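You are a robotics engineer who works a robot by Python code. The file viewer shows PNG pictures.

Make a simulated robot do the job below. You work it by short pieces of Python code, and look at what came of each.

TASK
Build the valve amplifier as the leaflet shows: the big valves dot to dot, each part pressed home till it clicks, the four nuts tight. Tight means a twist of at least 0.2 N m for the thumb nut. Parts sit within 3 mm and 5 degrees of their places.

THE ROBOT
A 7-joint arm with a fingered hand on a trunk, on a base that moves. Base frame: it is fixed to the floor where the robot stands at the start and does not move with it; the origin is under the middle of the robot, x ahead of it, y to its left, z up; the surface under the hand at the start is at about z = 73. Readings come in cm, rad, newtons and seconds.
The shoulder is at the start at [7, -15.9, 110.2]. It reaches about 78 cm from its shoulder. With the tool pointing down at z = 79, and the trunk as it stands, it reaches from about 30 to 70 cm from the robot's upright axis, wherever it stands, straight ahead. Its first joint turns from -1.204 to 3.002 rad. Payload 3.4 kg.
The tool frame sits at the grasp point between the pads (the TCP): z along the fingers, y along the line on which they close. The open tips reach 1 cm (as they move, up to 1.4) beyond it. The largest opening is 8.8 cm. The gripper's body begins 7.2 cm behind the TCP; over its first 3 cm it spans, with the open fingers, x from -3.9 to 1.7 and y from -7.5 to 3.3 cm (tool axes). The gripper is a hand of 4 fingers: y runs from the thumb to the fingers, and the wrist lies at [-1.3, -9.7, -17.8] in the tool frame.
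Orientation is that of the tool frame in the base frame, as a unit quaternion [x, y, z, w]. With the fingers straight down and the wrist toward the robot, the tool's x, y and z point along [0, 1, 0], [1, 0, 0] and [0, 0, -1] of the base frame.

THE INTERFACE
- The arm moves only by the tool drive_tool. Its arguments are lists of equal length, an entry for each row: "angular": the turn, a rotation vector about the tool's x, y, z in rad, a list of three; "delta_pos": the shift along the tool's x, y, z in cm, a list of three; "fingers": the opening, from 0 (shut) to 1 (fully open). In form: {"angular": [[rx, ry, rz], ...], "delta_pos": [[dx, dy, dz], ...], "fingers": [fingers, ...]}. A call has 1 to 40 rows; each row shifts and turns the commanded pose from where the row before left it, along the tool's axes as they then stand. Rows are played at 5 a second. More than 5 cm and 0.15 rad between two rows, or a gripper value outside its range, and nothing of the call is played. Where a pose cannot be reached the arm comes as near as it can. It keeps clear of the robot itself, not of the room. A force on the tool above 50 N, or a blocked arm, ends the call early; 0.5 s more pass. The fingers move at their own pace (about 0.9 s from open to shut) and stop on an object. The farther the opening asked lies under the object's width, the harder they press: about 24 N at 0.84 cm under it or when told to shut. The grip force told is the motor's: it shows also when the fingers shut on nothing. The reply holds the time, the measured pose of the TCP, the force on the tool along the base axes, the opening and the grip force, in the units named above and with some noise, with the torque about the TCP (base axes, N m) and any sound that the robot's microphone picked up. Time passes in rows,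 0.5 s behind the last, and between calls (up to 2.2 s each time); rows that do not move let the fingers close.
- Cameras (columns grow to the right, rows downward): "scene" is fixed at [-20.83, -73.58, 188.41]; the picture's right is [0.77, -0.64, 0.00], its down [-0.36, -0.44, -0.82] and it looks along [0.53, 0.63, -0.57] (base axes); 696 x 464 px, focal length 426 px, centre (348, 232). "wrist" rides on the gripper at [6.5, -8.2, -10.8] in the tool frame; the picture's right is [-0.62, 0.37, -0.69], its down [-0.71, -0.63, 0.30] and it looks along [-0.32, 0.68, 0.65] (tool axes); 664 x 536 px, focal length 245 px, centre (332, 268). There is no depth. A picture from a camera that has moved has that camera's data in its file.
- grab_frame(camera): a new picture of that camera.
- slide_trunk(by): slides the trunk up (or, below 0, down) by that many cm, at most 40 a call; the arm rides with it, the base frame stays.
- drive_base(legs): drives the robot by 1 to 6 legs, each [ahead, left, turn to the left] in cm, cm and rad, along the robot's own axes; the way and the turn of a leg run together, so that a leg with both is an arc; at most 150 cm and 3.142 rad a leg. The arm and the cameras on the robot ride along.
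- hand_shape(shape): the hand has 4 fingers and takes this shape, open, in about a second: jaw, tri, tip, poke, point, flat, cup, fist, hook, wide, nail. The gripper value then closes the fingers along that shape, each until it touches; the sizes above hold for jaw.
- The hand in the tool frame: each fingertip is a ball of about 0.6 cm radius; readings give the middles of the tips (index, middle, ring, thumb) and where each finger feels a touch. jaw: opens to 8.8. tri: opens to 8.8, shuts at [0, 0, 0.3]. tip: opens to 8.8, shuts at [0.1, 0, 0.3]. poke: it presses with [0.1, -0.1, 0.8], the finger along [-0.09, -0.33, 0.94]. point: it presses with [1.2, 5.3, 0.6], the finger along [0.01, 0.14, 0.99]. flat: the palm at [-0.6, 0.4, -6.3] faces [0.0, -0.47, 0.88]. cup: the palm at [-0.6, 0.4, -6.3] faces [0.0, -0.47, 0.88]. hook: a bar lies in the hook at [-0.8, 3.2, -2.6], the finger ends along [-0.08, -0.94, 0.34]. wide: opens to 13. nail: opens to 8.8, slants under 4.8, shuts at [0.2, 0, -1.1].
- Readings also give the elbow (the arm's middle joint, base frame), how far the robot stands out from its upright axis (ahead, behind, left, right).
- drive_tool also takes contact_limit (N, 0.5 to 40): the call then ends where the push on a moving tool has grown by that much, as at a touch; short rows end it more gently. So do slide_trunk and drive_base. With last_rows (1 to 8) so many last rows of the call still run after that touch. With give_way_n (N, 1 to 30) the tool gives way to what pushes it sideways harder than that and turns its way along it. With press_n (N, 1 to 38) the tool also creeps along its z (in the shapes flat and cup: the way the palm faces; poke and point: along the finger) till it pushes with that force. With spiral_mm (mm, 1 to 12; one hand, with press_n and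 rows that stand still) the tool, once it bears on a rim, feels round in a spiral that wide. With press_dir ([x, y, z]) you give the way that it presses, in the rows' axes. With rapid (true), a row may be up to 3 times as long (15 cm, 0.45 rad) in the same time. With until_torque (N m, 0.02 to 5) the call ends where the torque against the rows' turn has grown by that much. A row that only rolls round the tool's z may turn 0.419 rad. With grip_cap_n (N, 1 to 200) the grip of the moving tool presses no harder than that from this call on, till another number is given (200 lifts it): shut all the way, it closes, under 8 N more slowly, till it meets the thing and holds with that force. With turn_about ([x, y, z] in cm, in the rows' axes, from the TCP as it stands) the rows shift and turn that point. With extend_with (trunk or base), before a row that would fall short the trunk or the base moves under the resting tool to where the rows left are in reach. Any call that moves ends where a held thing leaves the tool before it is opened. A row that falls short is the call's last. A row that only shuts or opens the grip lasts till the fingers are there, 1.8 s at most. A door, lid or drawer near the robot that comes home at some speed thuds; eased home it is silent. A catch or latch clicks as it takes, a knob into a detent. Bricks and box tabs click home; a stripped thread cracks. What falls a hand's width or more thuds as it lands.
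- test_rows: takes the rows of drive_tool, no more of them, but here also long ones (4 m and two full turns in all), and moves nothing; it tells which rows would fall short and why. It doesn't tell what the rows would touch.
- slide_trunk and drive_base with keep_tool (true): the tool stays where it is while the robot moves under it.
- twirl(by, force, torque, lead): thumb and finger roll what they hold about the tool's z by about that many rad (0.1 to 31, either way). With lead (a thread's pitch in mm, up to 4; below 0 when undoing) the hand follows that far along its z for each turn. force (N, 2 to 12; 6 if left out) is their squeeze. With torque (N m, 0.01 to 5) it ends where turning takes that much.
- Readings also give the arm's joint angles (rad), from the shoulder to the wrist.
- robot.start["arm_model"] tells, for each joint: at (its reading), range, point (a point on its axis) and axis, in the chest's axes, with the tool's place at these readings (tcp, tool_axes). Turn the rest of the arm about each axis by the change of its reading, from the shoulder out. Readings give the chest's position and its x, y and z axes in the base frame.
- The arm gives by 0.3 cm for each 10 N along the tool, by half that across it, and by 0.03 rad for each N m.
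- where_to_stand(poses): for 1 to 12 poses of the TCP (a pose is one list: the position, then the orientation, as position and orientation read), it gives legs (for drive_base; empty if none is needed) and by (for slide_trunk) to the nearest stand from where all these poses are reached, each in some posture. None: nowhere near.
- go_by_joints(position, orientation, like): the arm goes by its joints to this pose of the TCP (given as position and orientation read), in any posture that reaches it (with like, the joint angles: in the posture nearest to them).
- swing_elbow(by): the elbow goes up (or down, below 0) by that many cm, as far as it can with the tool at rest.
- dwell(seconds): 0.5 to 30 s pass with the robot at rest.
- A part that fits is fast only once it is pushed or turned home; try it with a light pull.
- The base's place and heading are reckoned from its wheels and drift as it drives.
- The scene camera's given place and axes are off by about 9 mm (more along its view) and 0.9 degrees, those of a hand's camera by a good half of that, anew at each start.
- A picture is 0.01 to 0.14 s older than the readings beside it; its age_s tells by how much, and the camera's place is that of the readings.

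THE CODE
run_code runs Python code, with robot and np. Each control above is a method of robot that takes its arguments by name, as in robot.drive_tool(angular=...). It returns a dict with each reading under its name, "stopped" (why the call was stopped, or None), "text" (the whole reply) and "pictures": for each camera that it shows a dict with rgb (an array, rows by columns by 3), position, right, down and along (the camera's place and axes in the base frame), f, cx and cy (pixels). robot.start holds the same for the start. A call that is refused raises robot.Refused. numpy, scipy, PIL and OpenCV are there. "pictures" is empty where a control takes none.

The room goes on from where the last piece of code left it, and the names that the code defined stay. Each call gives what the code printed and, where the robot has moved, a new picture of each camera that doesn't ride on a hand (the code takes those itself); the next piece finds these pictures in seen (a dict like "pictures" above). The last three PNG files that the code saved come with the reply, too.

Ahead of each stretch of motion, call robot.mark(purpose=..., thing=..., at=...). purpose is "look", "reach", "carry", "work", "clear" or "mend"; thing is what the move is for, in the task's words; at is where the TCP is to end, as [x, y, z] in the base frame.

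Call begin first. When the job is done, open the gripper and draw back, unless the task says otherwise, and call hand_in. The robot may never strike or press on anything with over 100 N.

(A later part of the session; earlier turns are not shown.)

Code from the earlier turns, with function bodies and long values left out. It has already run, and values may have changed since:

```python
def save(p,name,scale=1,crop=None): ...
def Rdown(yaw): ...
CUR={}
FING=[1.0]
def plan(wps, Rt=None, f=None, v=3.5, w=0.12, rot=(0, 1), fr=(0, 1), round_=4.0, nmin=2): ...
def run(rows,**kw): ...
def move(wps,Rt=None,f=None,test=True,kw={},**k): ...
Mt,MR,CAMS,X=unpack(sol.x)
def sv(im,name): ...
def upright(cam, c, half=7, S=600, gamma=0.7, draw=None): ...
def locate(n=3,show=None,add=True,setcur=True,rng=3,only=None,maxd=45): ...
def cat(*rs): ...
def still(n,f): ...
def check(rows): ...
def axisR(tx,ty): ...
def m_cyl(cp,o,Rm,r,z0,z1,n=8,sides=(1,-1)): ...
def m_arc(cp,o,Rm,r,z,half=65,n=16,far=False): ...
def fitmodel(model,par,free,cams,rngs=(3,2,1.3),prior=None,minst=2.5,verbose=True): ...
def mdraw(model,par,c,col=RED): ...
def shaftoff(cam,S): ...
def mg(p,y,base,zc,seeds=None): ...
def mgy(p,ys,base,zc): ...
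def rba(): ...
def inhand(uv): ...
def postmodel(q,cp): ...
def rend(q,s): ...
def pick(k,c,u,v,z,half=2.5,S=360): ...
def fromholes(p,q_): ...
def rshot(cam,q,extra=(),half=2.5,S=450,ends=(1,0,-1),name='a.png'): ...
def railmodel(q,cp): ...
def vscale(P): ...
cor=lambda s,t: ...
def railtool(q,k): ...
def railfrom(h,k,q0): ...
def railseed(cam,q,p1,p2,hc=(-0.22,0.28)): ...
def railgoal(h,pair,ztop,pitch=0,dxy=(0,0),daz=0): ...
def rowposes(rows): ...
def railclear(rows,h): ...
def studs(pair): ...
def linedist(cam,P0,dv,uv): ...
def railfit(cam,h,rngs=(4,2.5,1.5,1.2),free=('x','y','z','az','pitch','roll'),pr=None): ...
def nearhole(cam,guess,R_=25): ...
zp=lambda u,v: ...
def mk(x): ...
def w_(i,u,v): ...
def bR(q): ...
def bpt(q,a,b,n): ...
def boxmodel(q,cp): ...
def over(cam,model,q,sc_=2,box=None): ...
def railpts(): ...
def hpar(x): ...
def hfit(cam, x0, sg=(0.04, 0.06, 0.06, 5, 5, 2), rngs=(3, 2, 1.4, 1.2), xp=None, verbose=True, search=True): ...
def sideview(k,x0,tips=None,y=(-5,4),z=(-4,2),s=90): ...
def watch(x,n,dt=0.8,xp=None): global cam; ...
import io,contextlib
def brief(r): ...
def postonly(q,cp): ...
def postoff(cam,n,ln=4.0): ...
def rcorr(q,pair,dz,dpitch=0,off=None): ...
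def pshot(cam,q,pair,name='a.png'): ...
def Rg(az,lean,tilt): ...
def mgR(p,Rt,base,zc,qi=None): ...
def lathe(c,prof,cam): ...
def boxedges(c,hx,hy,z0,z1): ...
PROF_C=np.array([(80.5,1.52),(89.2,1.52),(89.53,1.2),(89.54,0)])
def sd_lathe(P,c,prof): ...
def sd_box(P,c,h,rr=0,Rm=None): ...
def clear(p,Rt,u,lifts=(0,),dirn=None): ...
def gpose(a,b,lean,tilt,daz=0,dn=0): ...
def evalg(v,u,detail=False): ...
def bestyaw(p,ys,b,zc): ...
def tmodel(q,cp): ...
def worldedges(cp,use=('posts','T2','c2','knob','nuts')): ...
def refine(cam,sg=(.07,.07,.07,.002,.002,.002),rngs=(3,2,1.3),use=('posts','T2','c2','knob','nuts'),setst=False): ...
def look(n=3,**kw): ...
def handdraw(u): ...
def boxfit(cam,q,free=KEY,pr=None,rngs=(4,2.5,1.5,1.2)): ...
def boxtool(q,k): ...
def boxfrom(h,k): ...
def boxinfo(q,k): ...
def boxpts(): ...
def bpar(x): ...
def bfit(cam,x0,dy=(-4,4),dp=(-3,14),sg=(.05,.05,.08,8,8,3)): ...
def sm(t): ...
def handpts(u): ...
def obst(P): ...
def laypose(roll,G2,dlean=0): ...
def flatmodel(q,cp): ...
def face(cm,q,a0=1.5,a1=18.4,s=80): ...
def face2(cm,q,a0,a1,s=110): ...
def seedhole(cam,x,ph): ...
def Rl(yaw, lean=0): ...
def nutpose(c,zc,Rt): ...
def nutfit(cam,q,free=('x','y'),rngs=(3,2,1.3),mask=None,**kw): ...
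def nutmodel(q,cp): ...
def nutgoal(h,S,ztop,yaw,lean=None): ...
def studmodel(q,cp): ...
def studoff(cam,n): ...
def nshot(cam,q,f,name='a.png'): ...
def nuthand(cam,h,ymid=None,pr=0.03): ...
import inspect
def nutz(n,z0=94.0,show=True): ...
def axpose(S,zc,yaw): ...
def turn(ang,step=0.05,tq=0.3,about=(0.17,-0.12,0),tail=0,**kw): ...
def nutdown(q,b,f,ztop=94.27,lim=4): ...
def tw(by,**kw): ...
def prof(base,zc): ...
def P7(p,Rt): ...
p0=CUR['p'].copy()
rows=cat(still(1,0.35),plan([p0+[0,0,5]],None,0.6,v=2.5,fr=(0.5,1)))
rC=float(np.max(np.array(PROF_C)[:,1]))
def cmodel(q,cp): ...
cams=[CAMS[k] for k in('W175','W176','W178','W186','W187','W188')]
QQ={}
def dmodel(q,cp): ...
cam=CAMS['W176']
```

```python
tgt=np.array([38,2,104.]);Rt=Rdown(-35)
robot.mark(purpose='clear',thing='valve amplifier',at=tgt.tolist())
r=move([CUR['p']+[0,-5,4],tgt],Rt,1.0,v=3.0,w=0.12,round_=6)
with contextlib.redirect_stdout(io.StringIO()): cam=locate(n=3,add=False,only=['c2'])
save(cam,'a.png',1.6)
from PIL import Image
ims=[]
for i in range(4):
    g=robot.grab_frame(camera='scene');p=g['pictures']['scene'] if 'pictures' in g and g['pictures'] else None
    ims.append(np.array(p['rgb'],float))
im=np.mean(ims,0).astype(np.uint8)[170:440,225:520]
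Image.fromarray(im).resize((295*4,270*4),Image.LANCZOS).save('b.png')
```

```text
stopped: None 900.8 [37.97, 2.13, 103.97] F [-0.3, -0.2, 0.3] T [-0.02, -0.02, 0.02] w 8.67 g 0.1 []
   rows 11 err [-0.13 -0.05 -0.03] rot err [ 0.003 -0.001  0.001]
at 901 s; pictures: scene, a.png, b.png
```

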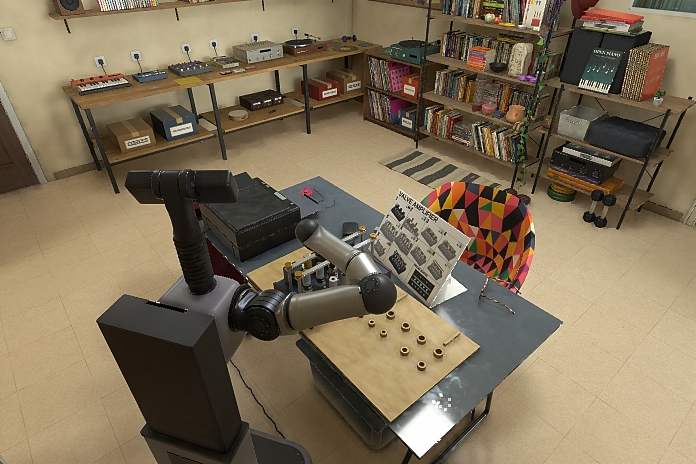

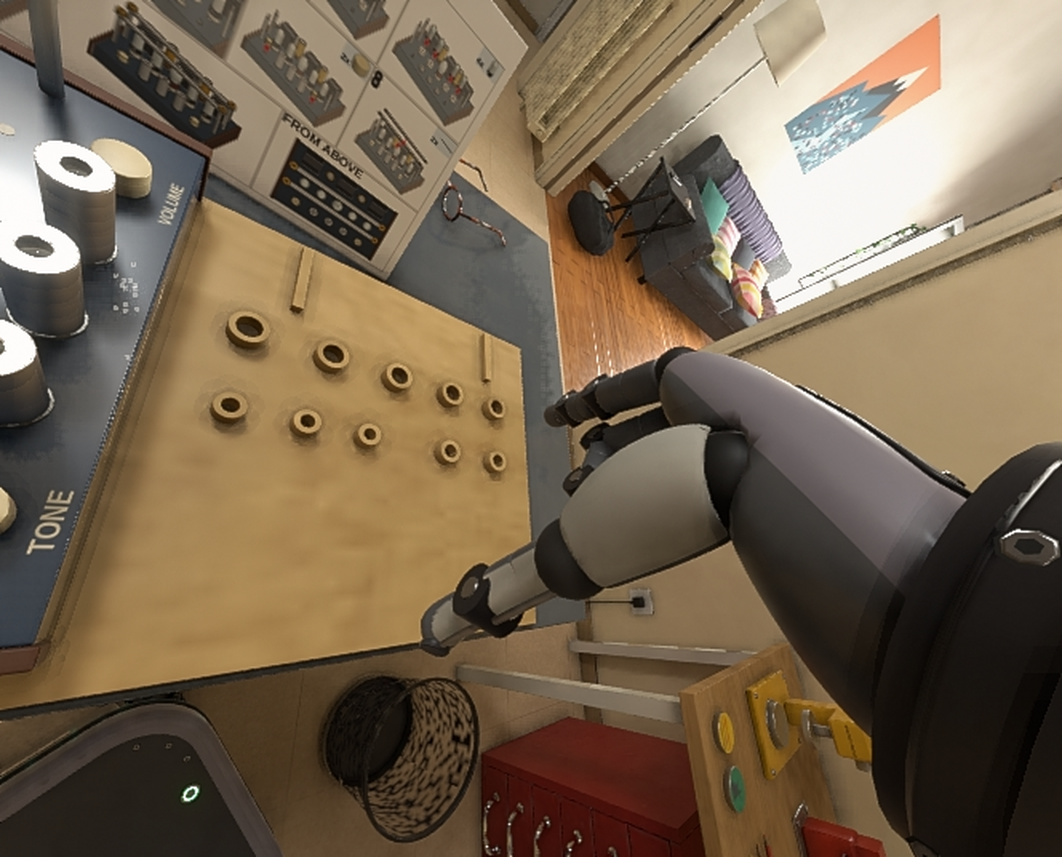

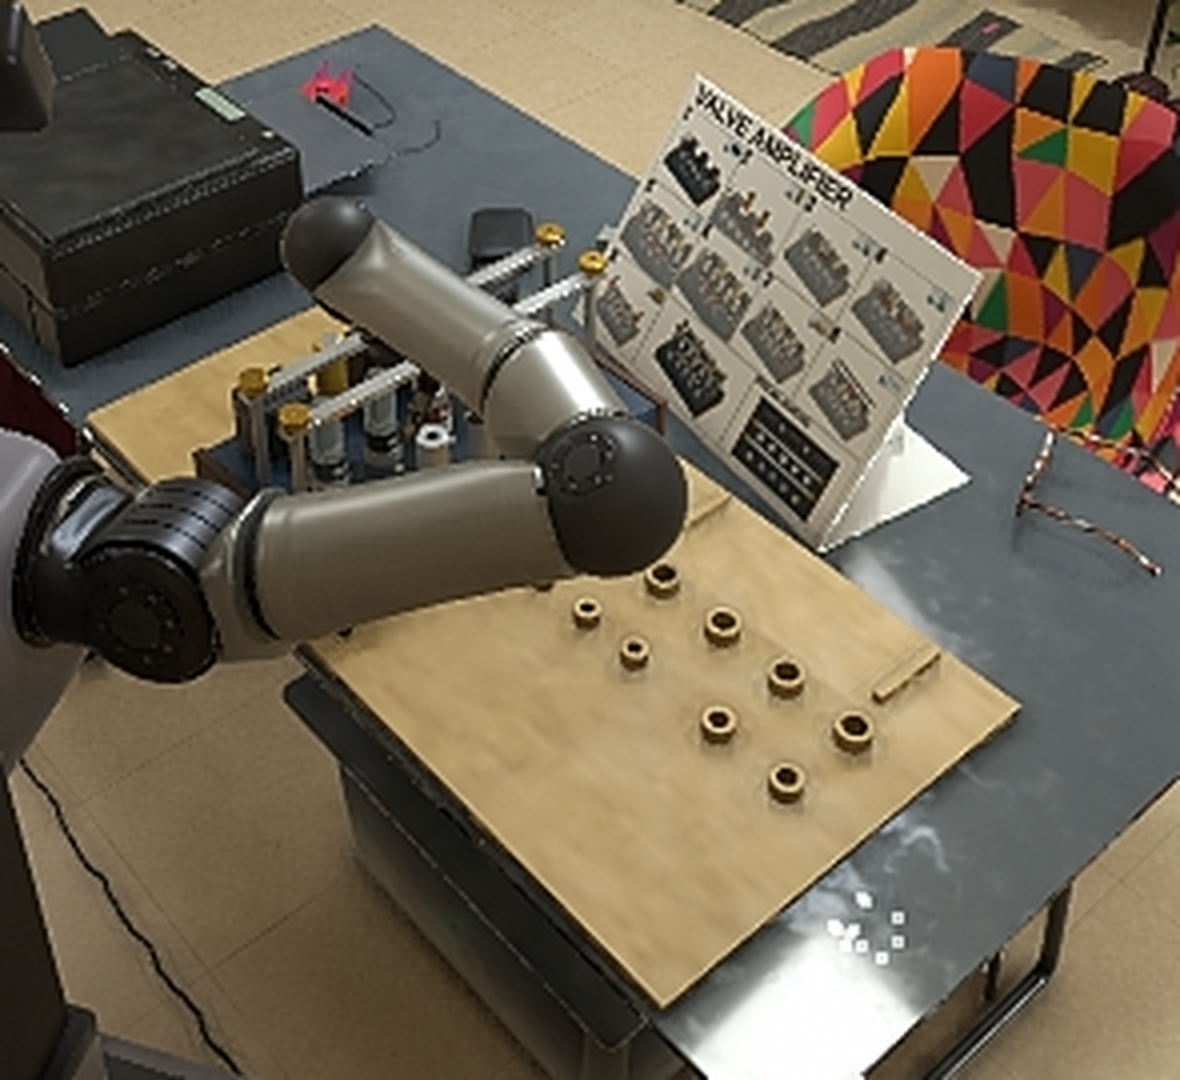

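Request:
hand_in()

```text
Handed in.
```

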